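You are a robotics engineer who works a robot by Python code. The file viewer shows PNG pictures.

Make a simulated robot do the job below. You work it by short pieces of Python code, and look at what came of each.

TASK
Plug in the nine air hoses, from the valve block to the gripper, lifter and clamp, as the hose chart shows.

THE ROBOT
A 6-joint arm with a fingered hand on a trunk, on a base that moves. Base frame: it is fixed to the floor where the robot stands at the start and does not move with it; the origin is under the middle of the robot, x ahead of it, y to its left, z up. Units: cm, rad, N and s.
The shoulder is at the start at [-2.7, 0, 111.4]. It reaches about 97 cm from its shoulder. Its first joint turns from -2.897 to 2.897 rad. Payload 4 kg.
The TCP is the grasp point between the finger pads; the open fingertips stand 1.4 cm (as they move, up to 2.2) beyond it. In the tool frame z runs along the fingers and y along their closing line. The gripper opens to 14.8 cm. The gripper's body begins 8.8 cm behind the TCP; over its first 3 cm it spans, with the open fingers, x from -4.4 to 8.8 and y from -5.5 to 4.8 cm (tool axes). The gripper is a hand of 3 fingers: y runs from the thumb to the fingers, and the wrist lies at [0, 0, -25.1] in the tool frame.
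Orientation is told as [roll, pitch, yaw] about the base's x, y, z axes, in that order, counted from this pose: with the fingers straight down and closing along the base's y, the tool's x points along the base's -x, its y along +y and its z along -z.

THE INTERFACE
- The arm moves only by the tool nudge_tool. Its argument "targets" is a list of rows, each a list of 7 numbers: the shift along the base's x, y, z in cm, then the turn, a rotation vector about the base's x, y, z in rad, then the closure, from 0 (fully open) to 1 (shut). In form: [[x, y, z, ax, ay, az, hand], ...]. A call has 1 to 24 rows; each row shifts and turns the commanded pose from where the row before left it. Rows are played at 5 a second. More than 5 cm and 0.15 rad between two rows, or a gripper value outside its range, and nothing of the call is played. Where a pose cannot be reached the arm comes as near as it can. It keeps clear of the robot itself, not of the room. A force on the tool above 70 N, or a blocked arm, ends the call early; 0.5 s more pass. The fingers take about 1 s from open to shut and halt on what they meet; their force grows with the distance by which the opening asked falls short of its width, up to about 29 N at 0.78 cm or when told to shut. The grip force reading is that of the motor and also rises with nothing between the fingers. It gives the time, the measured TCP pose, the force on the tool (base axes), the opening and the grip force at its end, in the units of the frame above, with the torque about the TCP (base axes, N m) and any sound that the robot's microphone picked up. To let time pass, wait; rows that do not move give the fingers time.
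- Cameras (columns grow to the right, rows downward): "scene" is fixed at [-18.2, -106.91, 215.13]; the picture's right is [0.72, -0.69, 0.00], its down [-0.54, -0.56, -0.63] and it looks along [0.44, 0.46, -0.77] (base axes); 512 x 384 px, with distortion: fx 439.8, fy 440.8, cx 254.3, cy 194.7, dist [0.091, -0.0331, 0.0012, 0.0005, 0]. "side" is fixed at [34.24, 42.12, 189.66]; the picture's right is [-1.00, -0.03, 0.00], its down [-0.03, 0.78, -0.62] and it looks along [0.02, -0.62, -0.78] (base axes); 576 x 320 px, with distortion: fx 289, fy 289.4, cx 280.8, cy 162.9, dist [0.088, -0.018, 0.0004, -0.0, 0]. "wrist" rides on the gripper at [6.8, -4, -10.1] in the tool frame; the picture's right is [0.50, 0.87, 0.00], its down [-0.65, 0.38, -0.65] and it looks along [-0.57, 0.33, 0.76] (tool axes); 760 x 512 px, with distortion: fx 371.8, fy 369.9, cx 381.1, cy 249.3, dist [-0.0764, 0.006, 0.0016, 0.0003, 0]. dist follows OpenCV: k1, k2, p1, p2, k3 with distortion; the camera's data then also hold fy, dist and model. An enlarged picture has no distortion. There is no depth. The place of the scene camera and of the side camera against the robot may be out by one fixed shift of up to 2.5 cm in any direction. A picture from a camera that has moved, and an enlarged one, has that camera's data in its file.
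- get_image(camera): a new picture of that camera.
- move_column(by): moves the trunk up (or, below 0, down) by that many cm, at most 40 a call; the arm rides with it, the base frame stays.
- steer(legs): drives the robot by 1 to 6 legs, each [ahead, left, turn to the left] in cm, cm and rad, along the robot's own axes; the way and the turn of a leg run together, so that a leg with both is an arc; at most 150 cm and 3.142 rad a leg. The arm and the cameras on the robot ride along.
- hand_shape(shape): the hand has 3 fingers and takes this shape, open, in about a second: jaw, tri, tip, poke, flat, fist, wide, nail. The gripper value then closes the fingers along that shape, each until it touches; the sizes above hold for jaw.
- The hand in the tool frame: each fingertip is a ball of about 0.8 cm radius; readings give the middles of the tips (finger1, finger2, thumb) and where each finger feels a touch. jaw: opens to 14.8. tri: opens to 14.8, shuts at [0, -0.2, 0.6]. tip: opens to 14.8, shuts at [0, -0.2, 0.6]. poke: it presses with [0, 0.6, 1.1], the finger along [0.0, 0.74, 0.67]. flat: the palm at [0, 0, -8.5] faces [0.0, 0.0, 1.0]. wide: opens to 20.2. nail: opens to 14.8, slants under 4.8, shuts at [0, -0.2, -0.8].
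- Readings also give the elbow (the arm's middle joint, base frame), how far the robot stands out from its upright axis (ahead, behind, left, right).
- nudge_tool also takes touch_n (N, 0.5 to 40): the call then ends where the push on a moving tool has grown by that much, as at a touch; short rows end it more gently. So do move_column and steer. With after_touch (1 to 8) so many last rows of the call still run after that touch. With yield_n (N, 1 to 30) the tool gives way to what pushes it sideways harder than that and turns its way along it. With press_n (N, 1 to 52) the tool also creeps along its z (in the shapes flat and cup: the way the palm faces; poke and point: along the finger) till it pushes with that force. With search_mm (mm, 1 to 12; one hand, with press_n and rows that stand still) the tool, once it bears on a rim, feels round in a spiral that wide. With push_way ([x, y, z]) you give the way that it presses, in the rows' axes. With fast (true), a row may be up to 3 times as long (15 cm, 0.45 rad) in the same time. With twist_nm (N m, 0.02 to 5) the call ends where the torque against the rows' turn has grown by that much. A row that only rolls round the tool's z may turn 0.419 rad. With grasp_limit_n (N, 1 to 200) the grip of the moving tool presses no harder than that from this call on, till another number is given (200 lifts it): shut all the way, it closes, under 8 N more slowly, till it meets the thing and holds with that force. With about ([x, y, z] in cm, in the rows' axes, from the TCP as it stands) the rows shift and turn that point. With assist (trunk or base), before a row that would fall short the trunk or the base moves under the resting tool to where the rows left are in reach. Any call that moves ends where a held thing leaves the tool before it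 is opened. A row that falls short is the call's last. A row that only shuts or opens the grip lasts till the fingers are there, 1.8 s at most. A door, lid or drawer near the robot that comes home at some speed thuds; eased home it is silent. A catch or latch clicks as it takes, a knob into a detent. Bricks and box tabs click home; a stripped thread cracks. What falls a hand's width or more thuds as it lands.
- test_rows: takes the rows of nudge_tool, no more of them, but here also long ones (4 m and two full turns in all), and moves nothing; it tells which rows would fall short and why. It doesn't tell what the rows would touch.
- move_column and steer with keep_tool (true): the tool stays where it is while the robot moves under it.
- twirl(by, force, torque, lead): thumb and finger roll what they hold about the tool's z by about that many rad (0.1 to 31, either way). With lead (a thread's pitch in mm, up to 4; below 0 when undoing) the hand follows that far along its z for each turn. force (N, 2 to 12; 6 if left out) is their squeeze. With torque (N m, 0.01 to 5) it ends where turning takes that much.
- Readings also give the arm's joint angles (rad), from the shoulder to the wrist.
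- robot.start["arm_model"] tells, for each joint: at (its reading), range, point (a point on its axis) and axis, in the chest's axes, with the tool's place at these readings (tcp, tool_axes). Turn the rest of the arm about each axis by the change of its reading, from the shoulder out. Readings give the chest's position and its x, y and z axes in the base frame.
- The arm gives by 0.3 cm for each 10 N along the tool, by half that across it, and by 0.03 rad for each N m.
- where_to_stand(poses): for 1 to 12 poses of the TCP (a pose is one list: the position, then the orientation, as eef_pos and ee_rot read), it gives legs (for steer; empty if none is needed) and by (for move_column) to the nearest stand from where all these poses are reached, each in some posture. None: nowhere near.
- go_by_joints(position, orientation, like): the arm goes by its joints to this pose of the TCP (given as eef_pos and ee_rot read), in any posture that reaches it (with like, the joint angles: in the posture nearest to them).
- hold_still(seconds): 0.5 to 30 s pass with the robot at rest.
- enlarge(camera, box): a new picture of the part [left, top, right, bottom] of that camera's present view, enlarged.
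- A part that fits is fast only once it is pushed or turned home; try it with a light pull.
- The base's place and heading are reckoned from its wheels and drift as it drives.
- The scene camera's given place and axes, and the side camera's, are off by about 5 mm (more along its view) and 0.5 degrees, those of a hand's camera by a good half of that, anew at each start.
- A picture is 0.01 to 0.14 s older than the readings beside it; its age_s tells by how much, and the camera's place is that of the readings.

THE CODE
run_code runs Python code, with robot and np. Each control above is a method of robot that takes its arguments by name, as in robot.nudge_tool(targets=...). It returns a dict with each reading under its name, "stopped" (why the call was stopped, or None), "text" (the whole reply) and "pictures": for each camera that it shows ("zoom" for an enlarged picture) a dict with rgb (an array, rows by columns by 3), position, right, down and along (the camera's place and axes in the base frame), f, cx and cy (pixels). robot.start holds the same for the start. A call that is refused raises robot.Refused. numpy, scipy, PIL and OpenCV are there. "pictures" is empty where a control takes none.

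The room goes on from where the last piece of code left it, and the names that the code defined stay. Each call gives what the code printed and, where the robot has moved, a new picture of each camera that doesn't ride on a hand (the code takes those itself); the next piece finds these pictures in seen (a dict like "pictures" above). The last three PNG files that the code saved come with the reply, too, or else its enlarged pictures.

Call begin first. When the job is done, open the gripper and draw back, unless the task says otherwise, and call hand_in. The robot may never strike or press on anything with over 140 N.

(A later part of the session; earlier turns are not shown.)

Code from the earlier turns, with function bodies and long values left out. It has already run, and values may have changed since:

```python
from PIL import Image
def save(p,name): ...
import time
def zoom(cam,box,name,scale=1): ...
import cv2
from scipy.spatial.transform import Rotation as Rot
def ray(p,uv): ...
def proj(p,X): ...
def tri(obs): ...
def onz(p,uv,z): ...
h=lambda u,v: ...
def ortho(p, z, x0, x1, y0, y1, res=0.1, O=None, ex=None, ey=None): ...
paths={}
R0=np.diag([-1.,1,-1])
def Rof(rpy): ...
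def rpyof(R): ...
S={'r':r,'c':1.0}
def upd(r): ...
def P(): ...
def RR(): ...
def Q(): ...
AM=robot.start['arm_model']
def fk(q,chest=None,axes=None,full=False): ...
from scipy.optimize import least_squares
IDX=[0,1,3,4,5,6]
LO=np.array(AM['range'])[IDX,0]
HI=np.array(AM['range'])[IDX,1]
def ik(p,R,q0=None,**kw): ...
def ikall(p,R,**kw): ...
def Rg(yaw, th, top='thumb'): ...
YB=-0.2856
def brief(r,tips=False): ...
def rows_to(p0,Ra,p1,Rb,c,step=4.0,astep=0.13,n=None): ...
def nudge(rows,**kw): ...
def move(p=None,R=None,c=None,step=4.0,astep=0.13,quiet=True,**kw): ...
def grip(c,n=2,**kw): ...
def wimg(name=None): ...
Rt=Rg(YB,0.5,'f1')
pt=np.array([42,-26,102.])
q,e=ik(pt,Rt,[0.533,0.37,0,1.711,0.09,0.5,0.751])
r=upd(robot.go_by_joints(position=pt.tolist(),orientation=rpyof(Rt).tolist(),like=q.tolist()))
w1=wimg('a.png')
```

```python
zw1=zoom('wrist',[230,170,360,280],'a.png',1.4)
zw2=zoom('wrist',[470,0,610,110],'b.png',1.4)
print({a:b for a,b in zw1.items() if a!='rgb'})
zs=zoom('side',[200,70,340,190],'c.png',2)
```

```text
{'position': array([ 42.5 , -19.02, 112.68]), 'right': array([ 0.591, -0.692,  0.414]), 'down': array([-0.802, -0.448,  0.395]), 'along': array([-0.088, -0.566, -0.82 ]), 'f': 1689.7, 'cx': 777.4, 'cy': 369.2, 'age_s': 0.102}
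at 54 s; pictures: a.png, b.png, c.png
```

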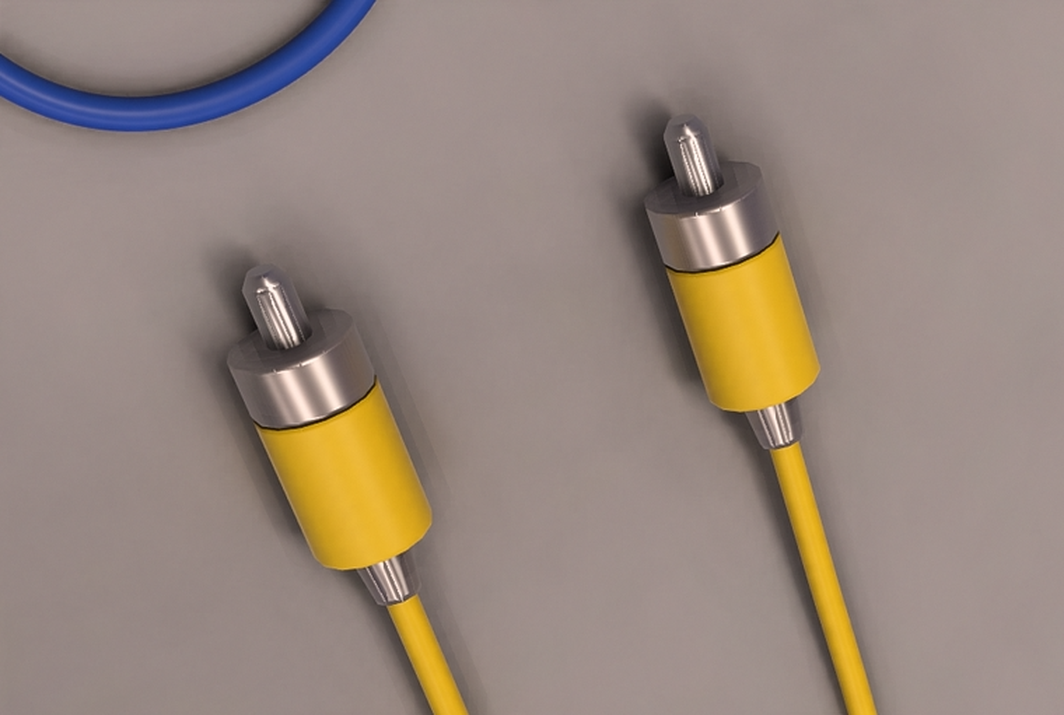

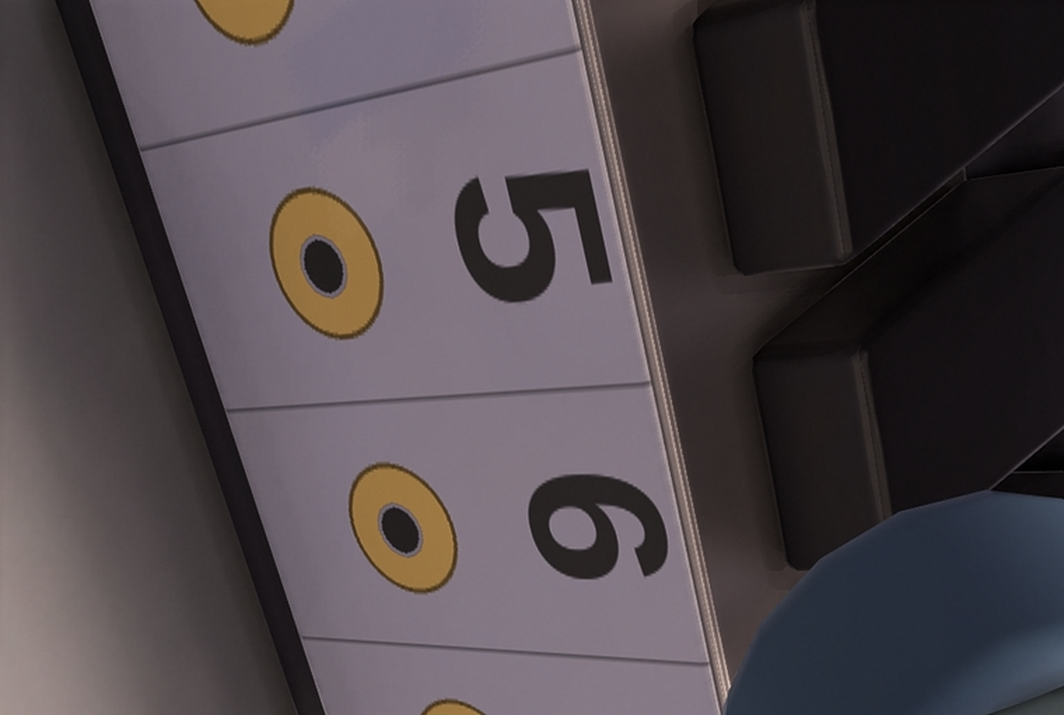

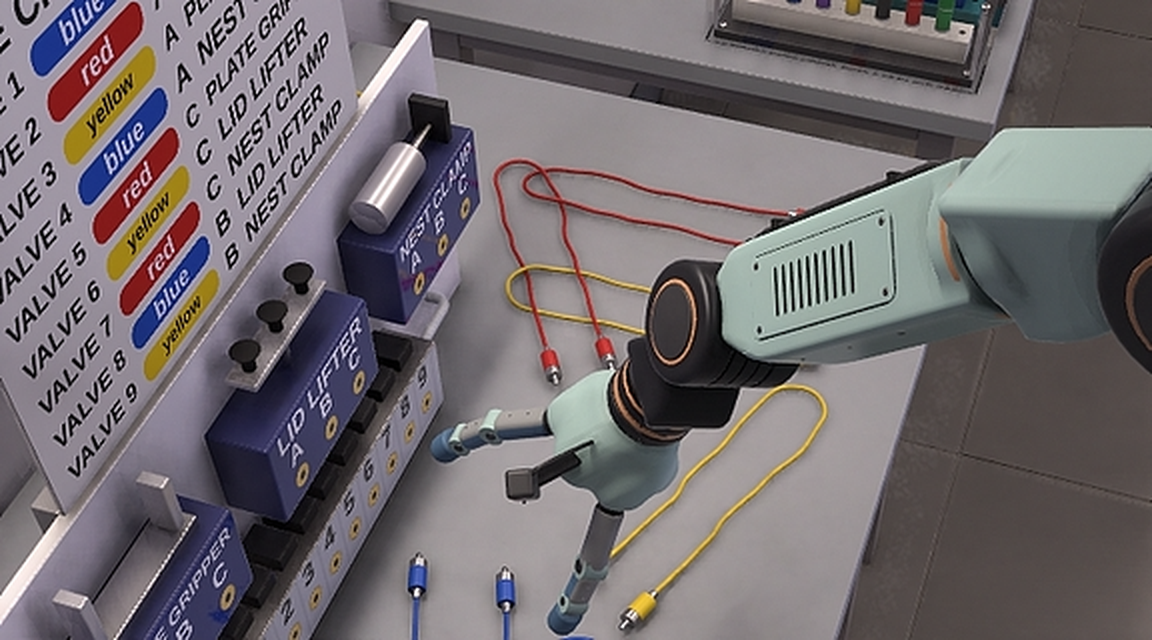

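```python
def rings(p):
    im=np.asarray(p['rgb']).astype(np.uint8); hsv=cv2.cvtColor(im,cv2.COLOR_RGB2HSV)
    m=((hsv[...,0]>=10)&(hsv[...,0]<=28)&(hsv[...,1]>70)&(hsv[...,2]>60)).astype(np.uint8)
    cs,hi=cv2.findContours(m,cv2.RETR_CCOMP,cv2.CHAIN_APPROX_NONE); out=[]
    g=im.astype(float).mean(2)
    for i,c in enumerate(cs):
        if hi[0][i][3]!=-1 or hi[0][i][2]==-1 or len(c)<20: continue
        (x,y),(a,b),an=cv2.fitEllipse(c)
        if abs(cv2.contourArea(c)/(np.pi*a*b/4)-1)>0.06 or min(a,b)/max(a,b)<.35: continue
        mm=np.zeros(m.shape,np.uint8); cv2.ellipse(mm,((x,y),(a*.55,b*.55),an),1,-1)
        ys,xs=np.nonzero(mm); rr=im[ys,xs,0].astype(float); wv=np.clip(np.percentile(rr,75)*.8-rr,0,None)
        if wv.sum()<=0: continue
        cx,cy=(xs*wv).sum()/wv.sum(),(ys*wv).sum()/wv.sum()
        if np.hypot(cx-x,cy-y)<0.08*max(a,b)+.5: out.append((cx,cy,max(a,b)))
    return out
U=np.array([np.cos(YB),np.sin(YB),0]); V=np.array([-np.sin(YB),np.cos(YB),0]); Z=np.array([0,0,1.])
off={**{f'V{i}':(-(i-5)*3.6,0) for i in range(1,10)},**{d+l:(c+k*4.8,12.3) for d,c in (('G',20.9),('L',0),('N',-20.9)) for l,k in (('A',1),('B',0),('C',-1))}}
O5=np.array([59.32,-32.23,90.8])
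PORT={k:O5+V*a+Z*b for k,(a,b) in off.items()}
print(rings(w1))
for k in ['V5','V6','V7','V8','V9','LB','LC']: print(k,proj(w1,PORT[k]))
views=[(w1,P(),RR())]
def B(u,v,z): return np.array([O5[0],O5[1],0])+U*u+V*v+Z*z
move(B(-18,8,103),Rg(YB,1.0,'f1'),c=0.0,quiet=False); w=wimg('a.png'); views.append((w,P(),RR())); print(rings(w))
```

```text
[(np.float64(553.2771170654822), np.float64(183.0661985957874), 18.87387466430664), (np.float64(544.0952106174265), np.float64(152.5141373341027), 20.453857421875), (np.float64(533.436439524544), np.float64(118.17330550766718), 21.677154541015625), (np.float64(687.9645799384393), np.float64(107.96120767698713), 35.49409103393555), (np.float64(521.1538570920726), np.float64(79.56985424813367), 23.38336181640625), (np.float64(506.85009052504523), np.float64(35.97169583584792), 25.200057983398438), (np.float64(682.6828570109421), np.float64(21.97389845637687), 38.9497184753418)]
V5 [[529.401  11.137]]
V6 [[543.92   59.757]]
V7 [[556.13  102.543]]
V8 [[566.462 140.217]]
V9 [[575.266 173.47 ]]
LB [[737.031 -15.418]]
LC [[737.176  84.124]]
t=55.4 pos=[44.31, -19.23, 102.96] F=[-0.3, 0.0, -0.1] M=[-0.01, 0.01, -0.02] w=14.8 gf=0.0 q=[0.48, 0.119, 0.0, 2.487, 2.793, 0.618, -1.854]
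[(np.float64(577.2934655775963), np.float64(275.9807467911319), 16.055925369262695), (np.float64(463.90066564260115), np.float64(257.9741423451101), 15.39318561553955), (np.float64(452.1787037037037), np.float64(237.4925925925926), 15.826343536376953), (np.float64(439.29560840131916), np.float64(215.02100329803852), 16.681900024414062), (np.float64(551.5503441243945), np.float64(191.41696405811877), 22.682205200195312), (np.float64(424.992376992377), np.float64(190.19819819819818), 17.61033821105957), (np.float64(409.08794788273605), np.float64(162.78978594695207), 18.67369842529297), (np.float64(536.2994591646592), np.float64(144.20047266281867), 24.443326950073242), (np.float64(391.42547747418445), np.float64(132.41542538609156), 19.579200744628906), (np.float64(371.44920326467155), np.float64(98.71130975514961), 21.515411376953125), (np.float64(517.3651464327183), np.float64(87.71452070700555), 26.527175903320312), (np.float64(349.3002402934109), np.float64(61.25654483369166), 23.43895721435547), (np.float64(324.5804885940787), np.float64(19.904006902874396), 25.895225524902344)]
at 55 s; pictures: scene, side, a.png
```

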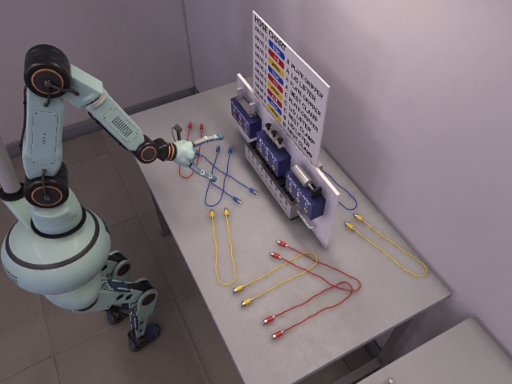

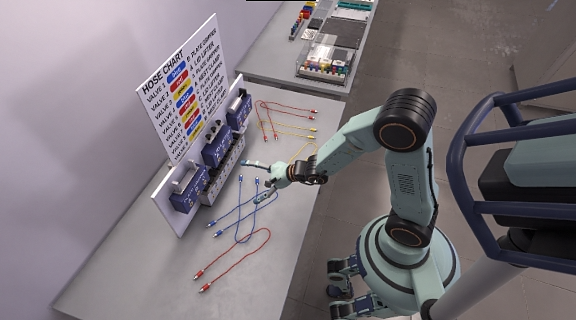

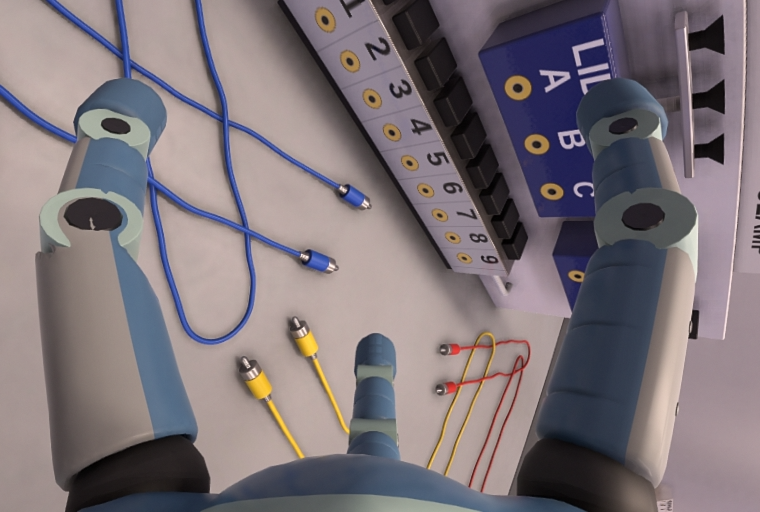

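```python
print(tri([(w1,(506.85,35.97)),(views[1][0],(409.09,162.79))]), PORT['V5'])
print(tri([(w1,(687.96,107.96)),(views[1][0],(551.55,191.42))]), PORT['LC'])
O5=tri([(w1,(506.85,35.97)),(views[1][0],(409.09,162.79))])[0]
PORT={k:O5+V*a+Z*b for k,(a,b) in off.items()}
def gj(p,R,like=None,quiet=False):
    p=np.array(p,float)
    if like is None:
        sols=ikall(p,R); 
        if not sols: print('no ik'); return None
        like=min(sols,key=lambda q:abs(q[4])+0.3*abs(q[6]))
    r=upd(robot.go_by_joints(position=p.tolist(),orientation=rpyof(R).tolist(),like=list(map(float,like))))
    if r['stopped'] or not quiet: brief(r)
    return r
def rollz(R,a): return R@Rot.from_rotvec([0,0,a]).as_matrix()
for p,R in [(B(-11,22,106),Rg(YB,1.15,'f1')),(B(-12,16,108),rollz(Rg(YB,1.0,'f1'),1.0)),(B(-12,2,104),rollz(Rg(YB,1.0,'f1'),1.0)),(B(-12,-14,106),rollz(Rg(YB,1.1,'f1'),1.0)),(B(-11,-18,105),Rg(YB,1.15,'f1')),(B(-11,-5,100),Rg(YB,1.0,'f1'))]:
    gj(p,R); robot.hold_still(seconds=0.5); w=wimg(f'v{len(views)}.png'); views.append((w,P(),RR())); print(len(rings(w)))
```

```text
(array([ 58.308, -32.961,  89.083]), [0.24, 0.24]) [ 59.32 -32.23  90.8 ]
(array([ 57.233, -37.876, 101.045]), [0.2, 0.2]) [ 57.968 -36.836 103.1  ]
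t=58.8 pos=[53.96, -8.68, 106.03] F=[-1.7, -0.5, 0.3] M=[0.01, 0.01, 0.02] w=14.8 gf=0.1 q=[0.065, 0.194, 0.0, 2.339, 0.319, -0.695, 0.899]
11
t=61.1 pos=[51.3, -14.25, 108.04] F=[0.7, 0.0, -0.7] M=[0.03, -0.01, 0.04] w=14.8 gf=0.1 q=[0.251, 0.066, 0.0, 2.309, 0.031, -0.374, 2.07]
10
t=63.1 pos=[47.32, -27.61, 104.06] F=[-0.2, -0.2, -0.2] M=[0.0, -0.01, -0.01] w=14.8 gf=0.0 q=[0.649, 0.227, 0.0, 2.269, -0.679, -0.576, 2.519]
15
t=64.9 pos=[42.86, -42.97, 105.9] F=[0.2, -0.4, 0.4] M=[-0.04, 0.03, -0.02] w=14.8 gf=0.0 q=[1.011, 0.394, 0.0, 2.035, -1.115, -0.791, 2.761]
12
t=66.9 pos=[42.7, -47.11, 105.02] F=[0.4, 0.5, -0.7] M=[-0.03, 0.01, 0.02] w=14.8 gf=0.0 q=[1.063, 0.499, 0.0, 1.936, -1.124, -0.862, 1.744]
6
t=68.5 pos=[46.49, -34.55, 99.93] F=[0.2, 0.2, -0.4] M=[-0.01, 0.01, -0.01] w=14.8 gf=0.1 q=[0.791, 0.4, 0.0, 2.161, -0.813, -0.674, 1.545]
8
at 69 s; pictures: scene, side, v5.png, v6.png, v7.png
```

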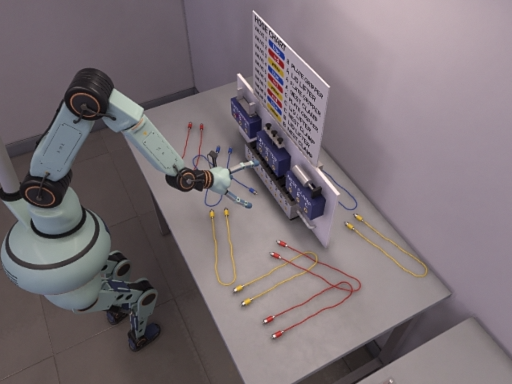

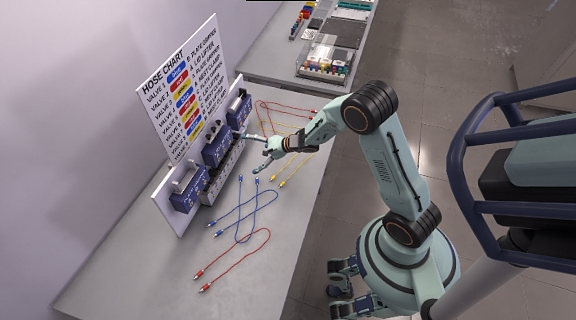

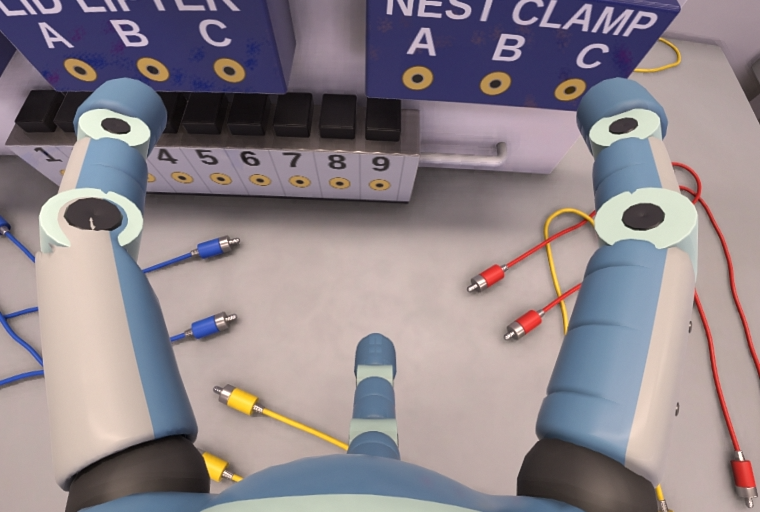

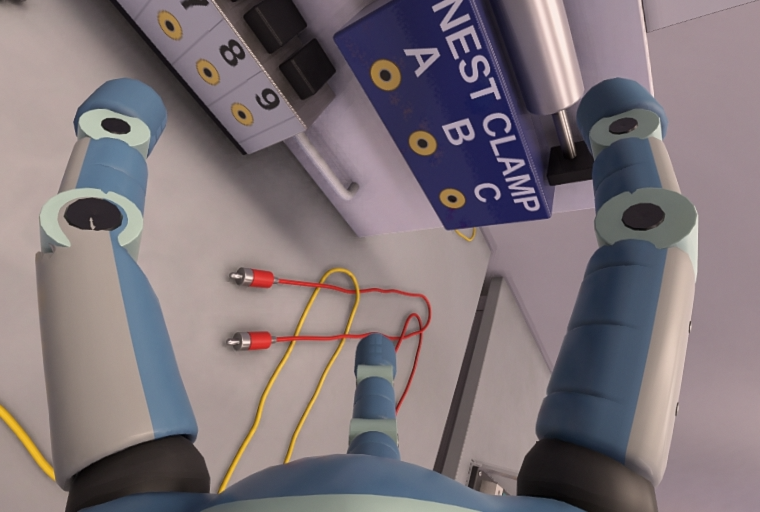

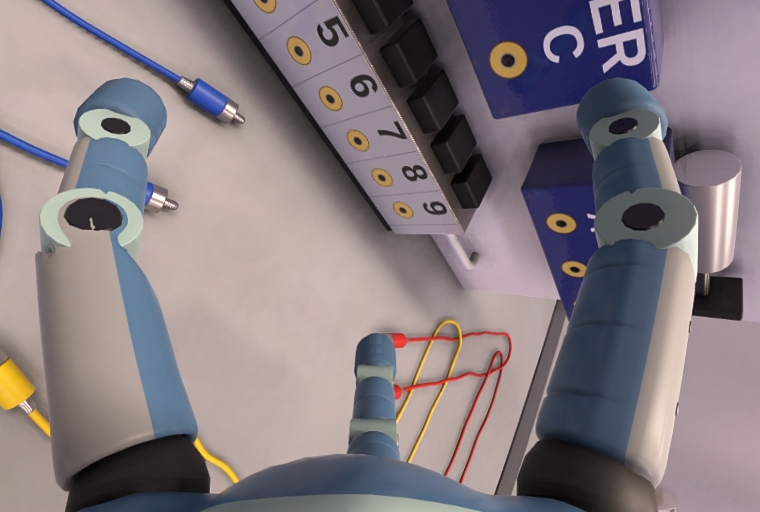

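```python
obs=[]
for i,(w,p,R) in enumerate(views):
    Mw=np.array([w['right'],w['down'],w['along']]).T
    print(R.T@(np.array(w['position'])-p), Rot.from_matrix(R.T@Mw).as_rotvec())
    pr={k:proj(w,X)[0] for k,X in PORT.items() if (X-w['position'])@w['along']>5}
    for x,y,s in rings(w):
        k=min(pr,key=lambda k:np.hypot(*(pr[k]-[x,y])))
        if np.hypot(*(pr[k]-[x,y]))<max(s*.7,12): obs.append((i,k,x,y))
print(len(obs))
def corr(w,cal):
    M=np.array([w['right'],w['down'],w['along']],float).T
    o=dict(w); o['position']=np.array(w['position'])+M@cal[:3]; M2=M@Rot.from_rotvec(cal[3:6]).as_matrix()
    o['right'],o['down'],o['along']=M2.T; return o
def ports(b):
    O=b[:3]; yaw=b[3]; Vv=np.array([-np.sin(yaw),np.cos(yaw),0]); Uu=np.array([np.cos(yaw),np.sin(yaw),0])
    d={f'V{i}':O-Vv*(i-5)*b[4] for i in range(1,10)}
    for dv,c in (('G',b[5]),('L',b[6]),('N',b[7])):
        for l,k in (('A',1),('B',0),('C',-1)): d[dv+l]=O+Vv*(c+k*b[8])+Z*b[9]+Uu*b[10]
    return d
def res(x):
    pp=ports(x[6:]); out=[]
    for i,k,u,v in obs: out+=list(proj(corr(views[i][0],x[:6]),pp[k])[0]-[u,v])
    return np.array(out)
x0=np.r_[np.zeros(6),O5,YB,3.6,20.9,0,-20.9,4.8,12.3,0]
s=least_squares(res,x0,loss='soft_l1'); print(s.x, np.sqrt(np.mean(s.fun**2)), np.abs(s.fun).max())
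print(np.sqrt(np.diag(np.linalg.inv(s.jac.T@s.jac)))*np.sqrt(np.mean(s.fun**2)))
f=s.fun.reshape(-1,2)
for i in range(len(views)): 
    m=[j for j,o in enumerate(obs) if o[0]==i]; print(i,len(m),f[m].mean(0),f[m].std(0))
```

```text
[  6.773  -4.093 -10.139] [-0.646 -0.375  0.999]
[ 6.83  -3.813 -9.992] [-0.647 -0.373  1.001]
[  6.871  -4.096 -10.014] [-0.649 -0.373  1.001]
[  6.793  -3.91  -10.13 ] [-0.647 -0.373  1.   ]
[  6.932  -3.997 -10.098] [-0.647 -0.372  1.002]
[  6.808  -4.073 -10.092] [-0.648 -0.368  1.002]
[  6.879  -4.074 -10.087] [-0.646 -0.374  1.004]
[  6.774  -3.898 -10.238] [-0.642 -0.373  0.999]
82
[  0.431   0.01   -0.519  -0.01   -0.002  -0.004  58.387 -33.227  89.263  -0.293   3.592  21.016  -0.014 -20.924   4.788  12.301   0.146] 0.8344094740936364 2.1461421116301835
[0.059 0.056 0.047 0.002 0.002 0.001 0.051 0.031 0.05  0.001 0.005 0.034 0.025 0.033 0.016 0.041 0.043]
0 7 [ 0.131 -1.243] [0.153 0.433]
1 13 [-1.533  0.305] [0.34 0.25]
2 11 [1.315 0.452] [0.371 0.331]
3 10 [-0.235 -0.554] [0.891 0.359]
4 15 [-0.275  0.858] [0.435 0.503]
5 12 [ 0.368 -0.606] [0.294 0.421]
6 6 [ 0.112 -0.298] [0.248 0.168]
7 8 [0.119 0.094] [0.279 0.337]
at 69 s; pictures: none, as the robot has not moved
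```

```python
CAMP=np.array([6.83,-4.0,-10.1]); CAMR=Rot.from_rotvec([-0.6465,-0.3727,1.001]).as_matrix()
def camfrom(w,p,R):
    o=dict(w); o['position']=p+R@CAMP; o['right'],o['down'],o['along']=(R@CAMR).T; return o
def res2(x):
    pp=ports(x[6:]); out=[]
    for i,k,u,v in obs: out+=list(proj(corr(camfrom(*views[i]),x[:6]),pp[k])[0]-[u,v])
    return np.array(out)
s2=least_squares(res2,x0,loss='soft_l1'); print(s2.x, np.sqrt(np.mean(s2.fun**2)), np.abs(s2.fun).max())
for i in range(4):
    r=robot.hold_still(seconds=0.5); g=robot.get_image(camera='wrist'); w=g['pictures']['wrist']; print(r['eef_pos'],r['ee_rot'],r['joint angles'],w['position'],w['along'],np.array(rings(w))[0], list(g.keys()) if i==0 else '')
```

```text
[  0.355  -0.222  -0.361  -0.009   0.     -0.001  58.726 -33.254  89.103  -0.294   3.602  20.982  -0.029 -20.972   4.796  12.357   0.094] 0.7623334904529993 3.026532496005437
[46.51, -34.59, 99.94] [0.666, 0.819, -2.608] [0.792, 0.4, 0.0, 2.159, -0.822, -0.675, 1.552] [ 42.18 -26.19 108.74] [ 0.282 -0.674 -0.682] [574.423 269.204  24.672] ['stopped', 'text', 'taken', 'pictures']
[46.51, -34.59, 99.95] [0.666, 0.819, -2.608] [0.792, 0.4, 0.0, 2.159, -0.822, -0.675, 1.552] [ 42.18 -26.19 108.74] [ 0.282 -0.674 -0.682] [574.356 269.209  24.672] 
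[46.51, -34.59, 99.95] [0.666, 0.819, -2.608] [0.792, 0.4, 0.0, 2.159, -0.822, -0.675, 1.552] [ 42.18 -26.19 108.74] [ 0.282 -0.674 -0.682] [574.376 269.215  24.541] 
[46.51, -34.59, 99.95] [0.666, 0.819, -2.608] [0.792, 0.4, 0.0, 2.159, -0.822, -0.675, 1.552] [ 42.18 -26.19 108.74] [ 0.282 -0.674 -0.682] [574.374 269.219  24.672]
at 71 s; pictures: scene, side
```

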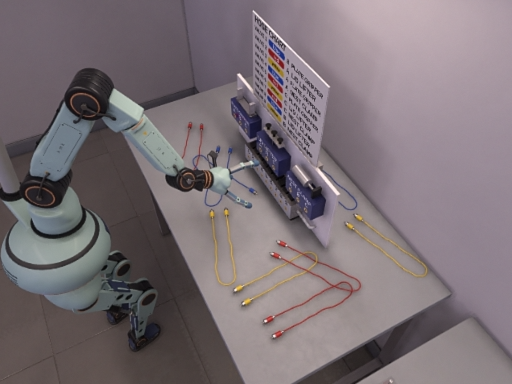

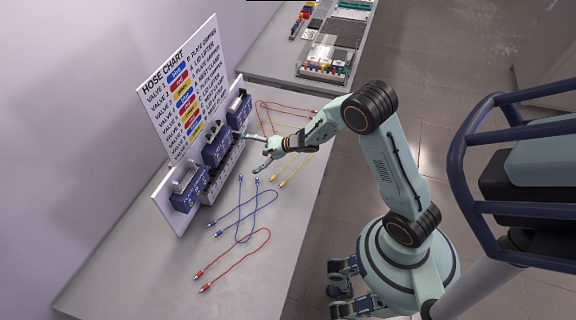

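```python
def camavg(w,p,R):
    a=camfrom(w,p,R); o=dict(w); o['position']=(a['position']+np.array(w['position']))/2
    Ma=np.array([a['right'],a['down'],a['along']]).T; Mw=np.array([w['right'],w['down'],w['along']]).T
    M=Rot.from_matrix(np.array([Ma,Mw])).mean().as_matrix(); o['right'],o['down'],o['along']=M.T; return o
FIX=[3.6,21,0,-21,4.8]
def res3(x):
    pp=ports(np.r_[x[6:10],FIX,x[10:12]]); out=[]
    for i,k,u,v in obs: out+=list(proj(corr(camavg(*views[i]),x[:6]),pp[k])[0]-[u,v])
    return np.array(out)
s3=least_squares(res3,np.r_[np.zeros(6),O5,YB,12.3,0],loss='soft_l1'); print(s3.x, np.sqrt(np.mean(s3.fun**2)), np.abs(s3.fun).max())
CAL=s3.x[:6].copy(); BRD=np.r_[s3.x[6:10],FIX,s3.x[10:12]]
def setboard(b):
    global BRD,PORT,O5,YB,U,V
    BRD=np.array(b); PORT=ports(BRD); O5=BRD[:3].copy(); YB=BRD[3]; U=np.array([np.cos(YB),np.sin(YB),0]); V=np.array([-np.sin(YB),np.cos(YB),0])
setboard(BRD)
def toolcam(w): return corr(camfrom(w,np.zeros(3),np.eye(3)),CAL)
tc=toolcam(w1); print(tc['position'])
def fpt(uv,ang,offs):
    o,d=ray(tc,uv); e=np.array([np.cos(ang),np.sin(ang),0]); n=np.array([-np.sin(ang),np.cos(ang),0]); n*=np.sign(n@o)
    X=o+d*(offs-n@o)/(n@d); return np.array([X@e,X[2]])
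for nm,pts,ang in [('f1 tip .87',[(442,193),(525,231)],np.pi/6),('th tip .87',[(310,208),(197,226)],-np.pi/2),('f1 open',[(623,125),(643,216)],np.pi/6),('th open',[(115,125),(93,215)],-np.pi/2),('f1 nail',[(471,191),(581,220)],np.pi/6),('th nail',[(266,190),(148,218)],-np.pi/2)]:
    print(nm,[fpt(p,ang,0.9) for p in pts])
grip(0.8,3); w=wimg(); im=np.asarray(w['rgb']).astype(np.uint8).copy()
for t in S['r']['fingertips']:
    uv=proj(tc,np.array(t))[0]; rad=0.8*371/((np.array(t)-tc['position'])@tc['along']); cv2.circle(im,(int(uv[0]),int(uv[1])),int(rad),(0,255,0),1)
Image.fromarray(im).save('a.png'); brief(S['r'],True)
zoom('side',[230,115,320,185],'b.png',2); zoom('scene',[190,145,270,215],'c.png',2);
```

```text
[  0.405  -0.089  -0.441  -0.009  -0.001  -0.003  58.558 -33.239  89.181  -0.293  12.324   0.128] 0.7022726572514625 2.4825867187244555
[  7.341  -3.828 -10.375]
f1 tip .87 [array([ 2.997, -1.039]), array([ 4.664, -3.883])]
th tip .87 [array([ 2.516, -1.486]), array([ 4.908, -3.878])]
f1 open [array([ 7.914, -1.595]), array([ 6.8  , -4.723])]
th open [array([ 7.913, -1.594]), array([ 6.724, -4.67 ])]
f1 nail [array([ 3.811, -1.559]), array([ 5.791, -4.202])]
th nail [array([ 3.846, -1.549]), array([ 5.849, -4.197])]
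t=74.0 pos=[46.51, -34.59, 99.95] F=[0.06, 0.05, -0.07] M=[0.01, -0.02, 0.0] w=2.82 gf=0.1 q=[0.792, 0.4, 0.0, 2.159, -0.822, -0.675, 1.552]
  tips [[1.89, 1.13, 0.63], [-1.86, 1.13, 0.6], [-0.07, -2.24, 0.6]]
at 74 s; pictures: scene, side, a.png, b.png, c.png
```

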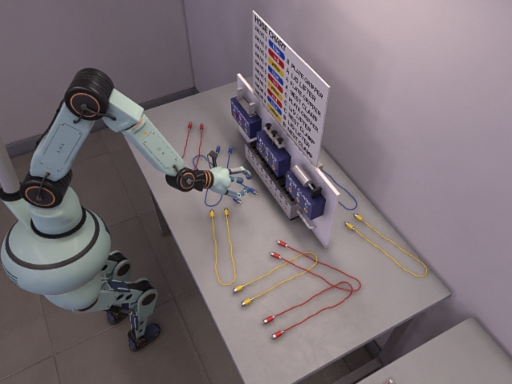

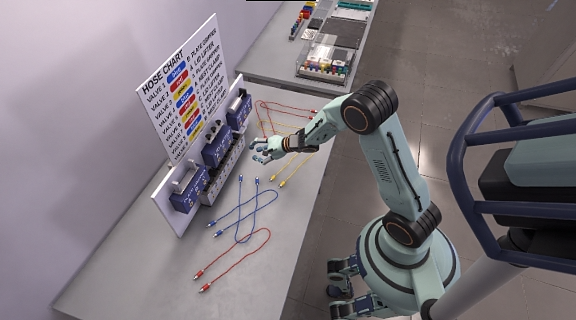

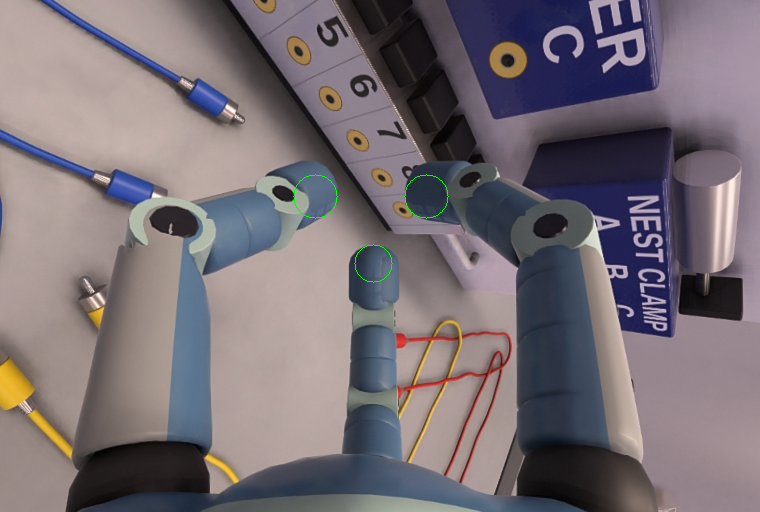

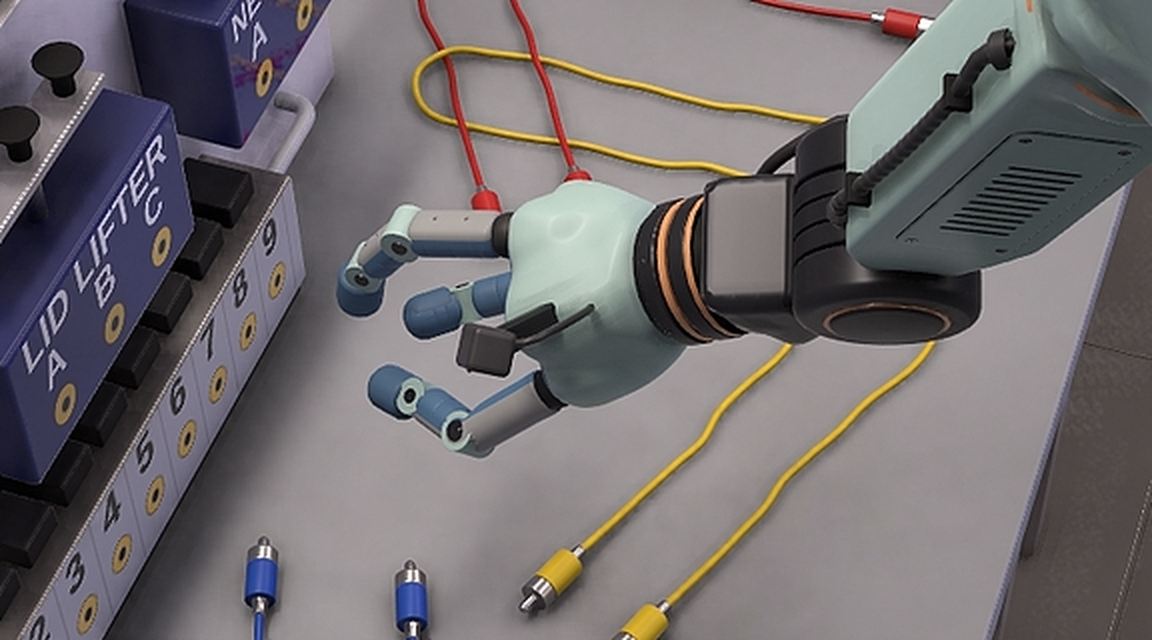

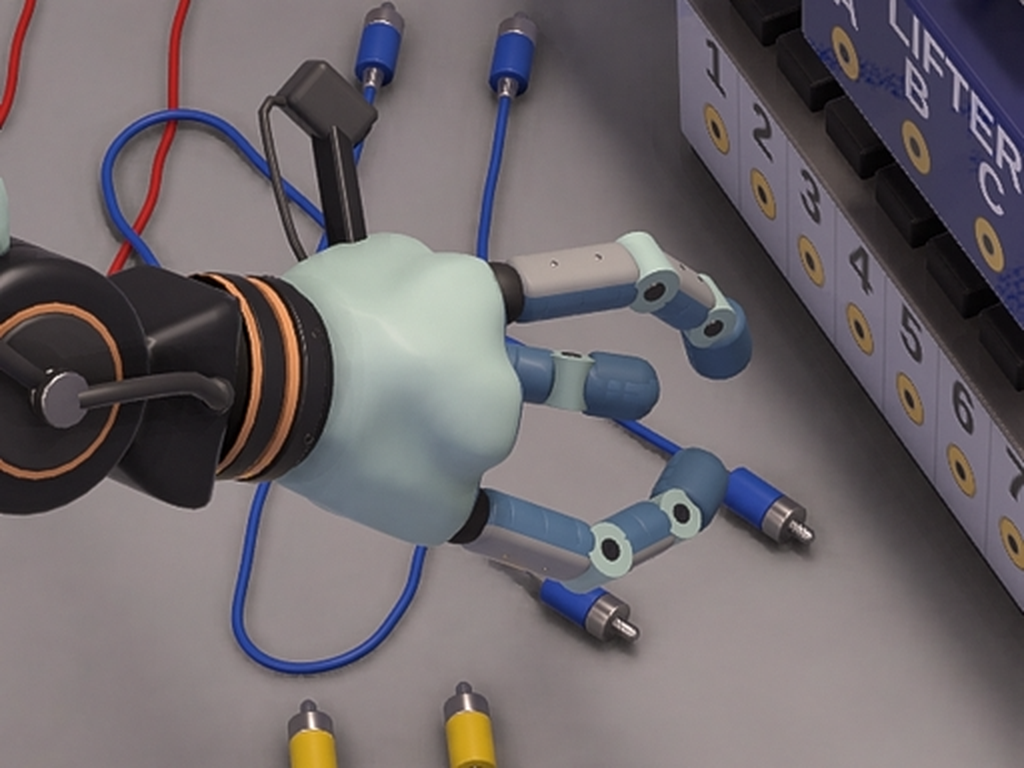

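```python
def cam(w):  # calibrated wrist picture, using the latest reading
    return corr(camavg(w,P(),RR()),CAL)
def settle(t=0.5): return upd(robot.hold_still(seconds=t))
def wz(X,half=4.0,name=None,scale=1,w=None):
    # enlarged wrist picture about the point X, half = half-height in cm
    w0=camfrom(w1,P(),RR()); c=corr(w0,CAL); uv=proj(c,X)[0]; d=(np.array(X)-c['position'])@c['along']
    hh=max(half*371/d,256/6); hw=hh*760/512; hh=min(hh,256); hw=min(hw,380)
    u=np.clip(uv[0],hw,760-hw); v=np.clip(uv[1],hh,512-hh)
    p=robot.enlarge(camera='wrist',box=[int(u-hw),int(v-hh),int(u+hw),int(v+hh)])['pictures']['zoom']
    if name:
        im=Image.fromarray(np.asarray(p['rgb']).astype(np.uint8))
        if scale!=1: im=im.resize((int(im.width*scale),int(im.height*scale)),Image.LANCZOS)
        im.save(name)
    return cam(p)
SH=np.array([-0.75,-1.0,-1.65])
y1=np.array([40.378,-30.759,87.601])+SH
gj(y1+[0,0,8.5],rollz(Rg(-0.2,0.6,'f1'),1.047)); grip(0,2); settle(); pa=wz(y1,3,'a.png')
gj(y1+[1.5,0,6.5],rollz(Rg(-0.2,0.0,'f1'),0)); settle(); pb=wz(y1,3,'b.png')
```

```text
t=77.4 pos=[39.51, -31.69, 94.45] F=[1.2, 1.0, 0.2] M=[0.0, 0.02, -0.03] w=2.84 gf=0.1 q=[0.806, 0.36, 0.0, 2.159, 1.592, 0.412, 0.042]
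t=81.7 pos=[41.2, -31.82, 92.41] F=[0.5, 0.0, -0.3] M=[-0.01, -0.02, -0.01] w=14.81 gf=0.1 q=[0.642, 0.559, 0.0, 1.648, 0.119, 0.826, 0.527]
at 82 s; pictures: scene, side, a.png, b.png
```

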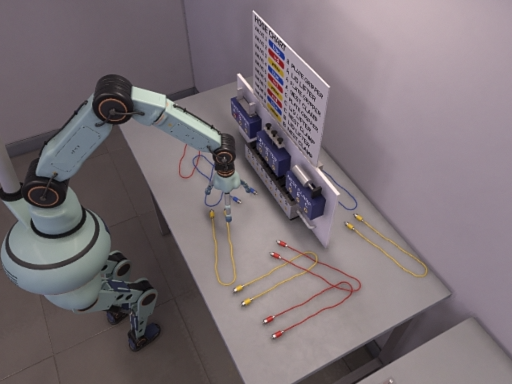

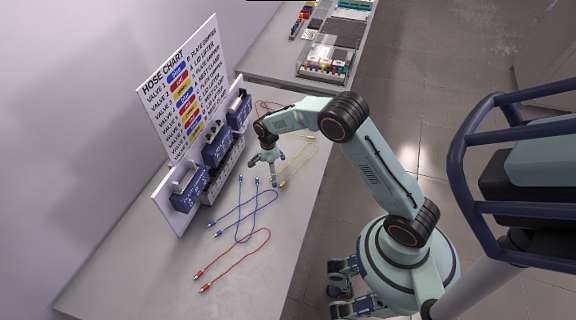

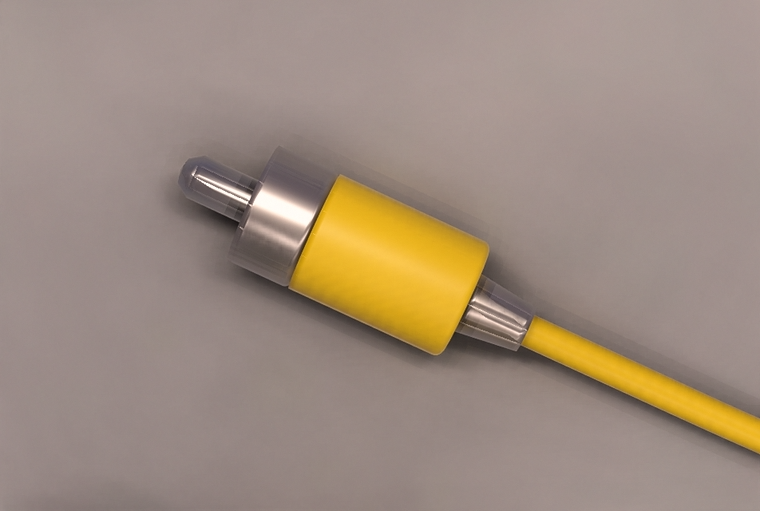

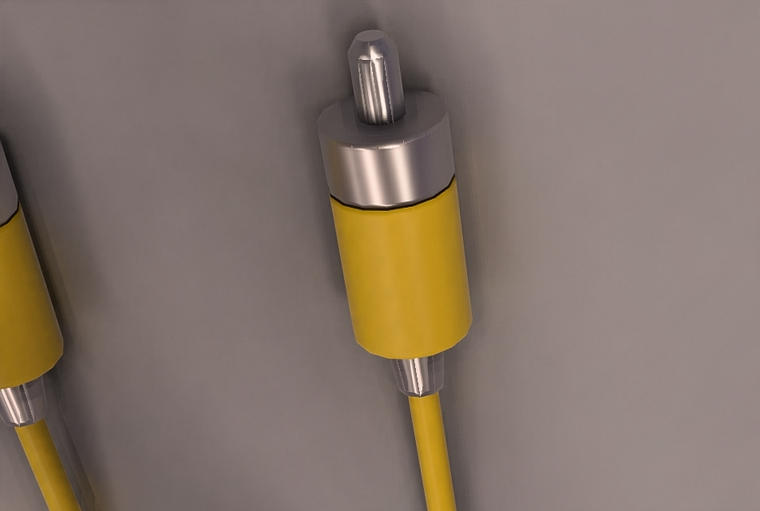

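```python
tipX,e=tri([(pa,(184,171)),(pb,(370,36))]); print(tipX,e)
endX,e=tri([(pa,(527,333)),(pb,(422,385))]); print(endX,e, np.linalg.norm(tipX-endX))
ax=(tipX-endX); ax/=np.linalg.norm(ax); print(ax)
zc=(tipX[2]+endX[2])/2
for nm,uv in [('collar front',(278,147)),('collar front',(229,260)),('sleeve front',(340,174)),('sleeve front',(289,287)),('sleeve back',(491,245)),('sleeve back',(441,356)),('pin',(203,155)),('pin',(182,193)),('ferr',(483,276)),('ferr',(457,332)),('ferr end',(534,316)),('ferr end',(518,350)),('hose',(759,419)),('hose',(745,447))]:
    X=onz(pa,uv,zc)-tipX; print(nm,round(X@ax,3),round(np.cross(ax,X)[2],3))
```

```text
[ 41.204 -29.69   85.633] [0.09, 0.09]
[ 38.483 -33.368  85.636] [0.1, 0.1] 4.575332207143264
[ 0.595  0.804 -0.001]
collar front -0.891 -0.65
collar front -0.915 0.831
sleeve front -1.7 -0.674
sleeve front -1.709 0.82
sleeve back -3.708 -0.673
sleeve back -3.734 0.8
pin -0.114 -0.183
pin -0.071 0.338
ferr -3.781 -0.295
ferr -3.785 0.453
ferr end -4.548 -0.119
ferr end -4.551 0.337
hose -7.578 -0.146
hose -7.577 0.236
at 82 s; pictures: none, as the robot has not moved
```

```python
from scipy.optimize import minimize
ZP=85.63
# plug frame: s=0 at the middle of the body; front face at +1.41, back face at -1.41, tip at +2.31
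PARTS=[('hose',-4.5,-2.25,.2,.2),('ferr',-2.25,-1.41,.23,.38),('sleeve',-1.41,0.60,.745,.745),('collar',0.60,1.41,.75,.75),('pin',1.41,2.2,.27,.27),('cone',2.2,2.31,.27,.17)]
TH=np.linspace(0,2*np.pi,28,endpoint=False)
def fproj(p,X):
    c=(X-p['position'])@np.array([p['right'],p['down'],p['along']]).T
    x=c[:,0]/c[:,2];y=c[:,1]/c[:,2]; d=p.get('dist')
    if d is not None:
        r2=x*x+y*y; k=1+d[0]*r2+d[1]*r2*r2
        x,y=x*k+2*d[2]*x*y+d[3]*(r2+2*x*x),y*k+d[2]*(r2+2*y*y)+2*d[3]*x*y
    return np.stack([x*p['f']+p['cx'],y*p.get('fy',p['f'])+p['cy']],1)
def circ(C,a):
    e1=np.cross(a,[0.1,0.2,1]); e1/=np.linalg.norm(e1); e2=np.cross(a,e1)
    return np.outer(np.cos(TH),e1)+np.outer(np.sin(TH),e2)
def hulls(p,C,a):
    E=circ(C,a); out={}
    for n,s0,s1,r0,r1 in PARTS:
        out[n]=cv2.convexHull(fproj(p,np.vstack([C+a*s0+E*r0,C+a*s1+E*r1])).astype(np.float32))[:,0]
    return out
def cmask(rgb,col):
    im=cv2.GaussianBlur(np.asarray(rgb).astype(np.uint8),(3,3),0); hsv=cv2.cvtColor(im,cv2.COLOR_RGB2HSV).astype(int); H,Sa,Va=hsv[...,0],hsv[...,1],hsv[...,2]
    if col=='y': m=(H>=17)&(H<=32)&(Sa>150)&(Va>50)
    if col=='r': m=((H<=7)|(H>=172))&(Sa>125)&(Va>40)
    if col=='b': m=(H>=108)&(H<=119)&(Sa>150)&(Va>45)
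    fing=(H>=97)&(H<=113)&(Sa>55)&(Sa<=150)&~m
    return m,fing
def sleeve_img(p,C,a,shape,o,k=1.0):
    hl=hulls(p,C,a); im=np.zeros(shape,np.uint8); s_cam=(p['position']-C)@a
    f=lambda h:np.round((h-o)*k*16).astype(np.int32)
    cv2.fillConvexPoly(im,f(hl['sleeve']),255,cv2.LINE_AA,4)
    if s_cam>0.6: cv2.fillConvexPoly(im,f(hl['collar']),0,cv2.LINE_AA,4)
    else:
        if s_cam<-1.41: cv2.fillConvexPoly(im,f(hl['ferr']),0,cv2.LINE_AA,4)
    return im,hl
def prep(p,C,a,col,usef=True):
    m,fing=cmask(p['rgb'],col); hl=hulls(p,C,a); d=(C-p['position'])@p['along']; pc=p['f']/d
    lo=np.maximum(hl['sleeve'].min(0)-pc*1.2,0).astype(int); hi=np.minimum(hl['sleeve'].max(0)+pc*1.2,[m.shape[1],m.shape[0]]).astype(int)
    m=m[lo[1]:hi[1],lo[0]:hi[0]].astype(np.uint8); fing=fing[lo[1]:hi[1],lo[0]:hi[0]].astype(np.uint8)
    kk=max(3,int(pc*0.5)|1); mo=cv2.morphologyEx(m,cv2.MORPH_OPEN,cv2.getStructuringElement(cv2.MORPH_ELLIPSE,(kk,kk)))
    mo=cv2.dilate(mo,cv2.getStructuringElement(cv2.MORPH_ELLIPSE,(max(3,int(pc*.25)|1),)*2))&m
    wt=np.ones(m.shape,np.float32); wt[(m>0)&(mo==0)]=0
    if usef: 
        fo=cv2.morphologyEx(fing,cv2.MORPH_OPEN,np.ones((7,7),np.uint8)); wt[cv2.dilate(fo,np.ones((5,5),np.uint8))>0]=0
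    k=min(1.0,60/pc)
    if k<1:
        Mx=np.array([[k,0,0],[0,k,0]],float); sz=(int(m.shape[1]*k),int(m.shape[0]*k))
        mo=cv2.warpAffine(cv2.GaussianBlur(mo.astype(np.float32),(0,0),.5/k),Mx,sz); wt=cv2.warpAffine(wt,Mx,sz)
    return dict(p=p,m=mo.astype(np.float32),wt=wt,o=lo,k=k,area=(pc*k)**2*3)
def cost(pr,C,a):
    im,_=sleeve_img(pr['p'],C,a,pr['m'].shape,pr['o'],pr['k']); 
    return float((np.abs(im/255.-pr['m'])*pr['wt']).sum()/pr['area'])
def draw(p,C,a,name=None,extra=(),scale=1.0,im=None):
    im=np.asarray(p['rgb']).astype(np.uint8).copy() if im is None else im
    for n,h_ in hulls(p,C,a).items():
        if n!='hose': cv2.polylines(im,[np.round(h_*16).astype(np.int32)],True,(0,255,0),1,cv2.LINE_AA,4)
    for X in extra:
        uv=fproj(p,np.array([X]))[0]; cv2.drawMarker(im,(int(round(uv[0])),int(round(uv[1]))),(255,0,255),cv2.MARKER_CROSS,14,1)
    if name:
        I=Image.fromarray(im)
        if scale!=1: I=I.resize((int(I.width*scale),int(I.height*scale)),Image.LANCZOS)
        I.save(name)
    return im
def avec(yaw,pit=0): return np.array([np.cos(yaw)*np.cos(pit),np.sin(yaw)*np.cos(pit),np.sin(pit)])
def nm(f,x0,st,it=600):
    x0=np.array(x0,float); sim=np.vstack([x0,x0+np.diag(st)])
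    return minimize(f,x0,method='Nelder-Mead',options=dict(initial_simplex=sim,xatol=2e-3,fatol=1e-4,maxfev=it))
def fit_table(ps,C,yaw,col,z=None):
    z=ZP if z is None else z; x=np.array([C[0],C[1],yaw])
    for it in range(2):
        prs=[prep(p,np.array([x[0],x[1],z]),avec(x[2]),col) for p in ps]
        s=nm(lambda x:sum(cost(pr,np.array([x[0],x[1],z]),avec(x[2])) for pr in prs),x,[.3,.3,.2]); x=s.x
    return np.array([x[0],x[1],z]),x[2],s.fun/len(ps)
def fit_free(ps,C,a,col):
    x=np.r_[C,np.arctan2(a[1],a[0]),np.arcsin(a[2])]
    for it in range(3):
        prs=[prep(p,x[:3],avec(*x[3:]),col) for p in ps]
        s=nm(lambda x:sum(cost(pr,x[:3],avec(*x[3:])) for pr in prs),x,np.array([.3,.3,.3,.15,.15])/(it+1),900); x=s.x
    return x[:3],avec(*x[3:]),s.fun/len(ps)
t0=time.time()
C,yaw,e=fit_table([pa],y1,0.8,'y'); print(C,yaw,e); draw(pa,C,avec(yaw),'a.png')
C,yaw,e=fit_table([pb],y1,0.8,'y'); print(C,yaw,e); draw(pb,C,avec(yaw),'b.png')
for ps in ([pa],[pb],[pa,pb]): print(fit_free(ps,C,avec(yaw),'y'))
print(time.time()-t0)
```

```text
[ 39.769 -31.484  85.63 ] 0.9435756882555274 0.040903489955779956
[ 39.904 -31.59   85.63 ] 0.9303465516778371 0.03955299531843424
(array([ 39.765, -31.471,  85.153]), array([0.591, 0.807, 0.012]), np.float64(0.0334605401931727))
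(array([ 39.626, -31.839,  85.004]), array([ 0.588,  0.808, -0.045]), np.float64(0.01287270574393417))
(array([ 39.84 , -31.525,  85.629]), array([0.59 , 0.807, 0.02 ]), np.float64(0.11983492250616007))
5.3697168827056885
at 82 s; pictures: a.png, b.png
```

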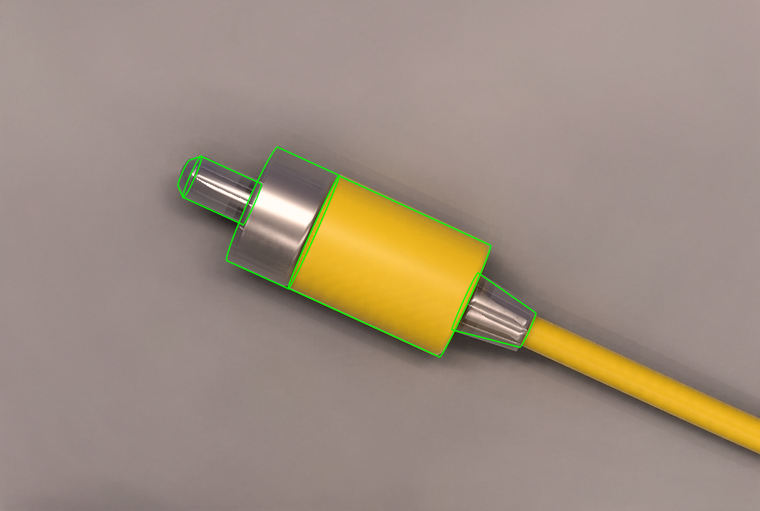

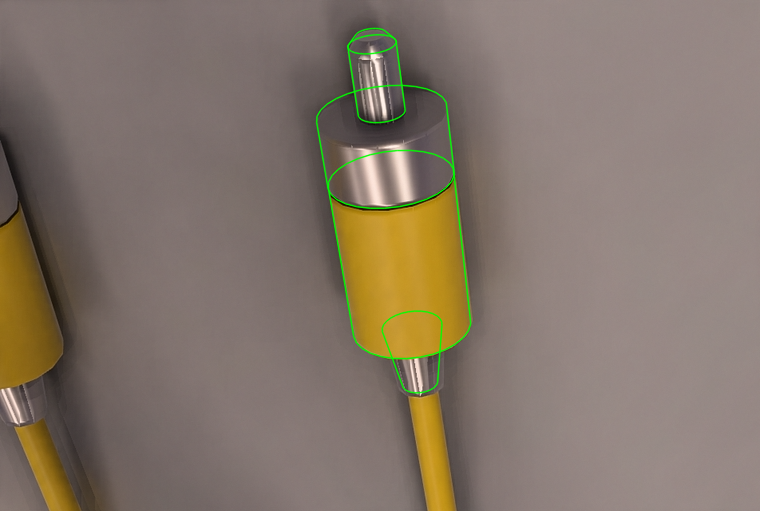

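```python
PARTS[2]=('sleeve',-1.40,0.58,.733,.733)
def lookdown(X,h,yaw=None,th=0.7):
    # camera about h above X, looking nearly straight down
    X=np.array(X,float); yaw=np.arctan2(X[1]-S['r']['chest position'][1],X[0]-S['r']['chest position'][0]) if yaw is None else yaw
    R=rollz(Rg(yaw,th,'f1'),1.047); cpos=R@CAMP; al=(R@CAMR)[:,2]
    return X-al*h/abs(al[2])-cpos,R
move(P()+[0,0,8])
p,R=lookdown([49,-9,85],30,th=0.45); print(p); gj(p,R); settle(); wl=cam(wimg('a.png'))
wz(np.array([47,-13,85.]),7,'b.png',1.5); wz(np.array([47,-5,85.]),7,'c.png',1.5);
```

```text
[ 54.291  -9.903 102.463]
t=85.1 pos=[54.35, -9.9, 102.37] F=[-0.6, 0.1, -0.4] M=[0.0, 0.03, -0.02] w=14.81 gf=0.0 q=[0.182, 0.262, 0.0, 1.869, 0.07, 0.422, 2.023]
at 86 s; pictures: scene, side, a.png, b.png, c.png
```

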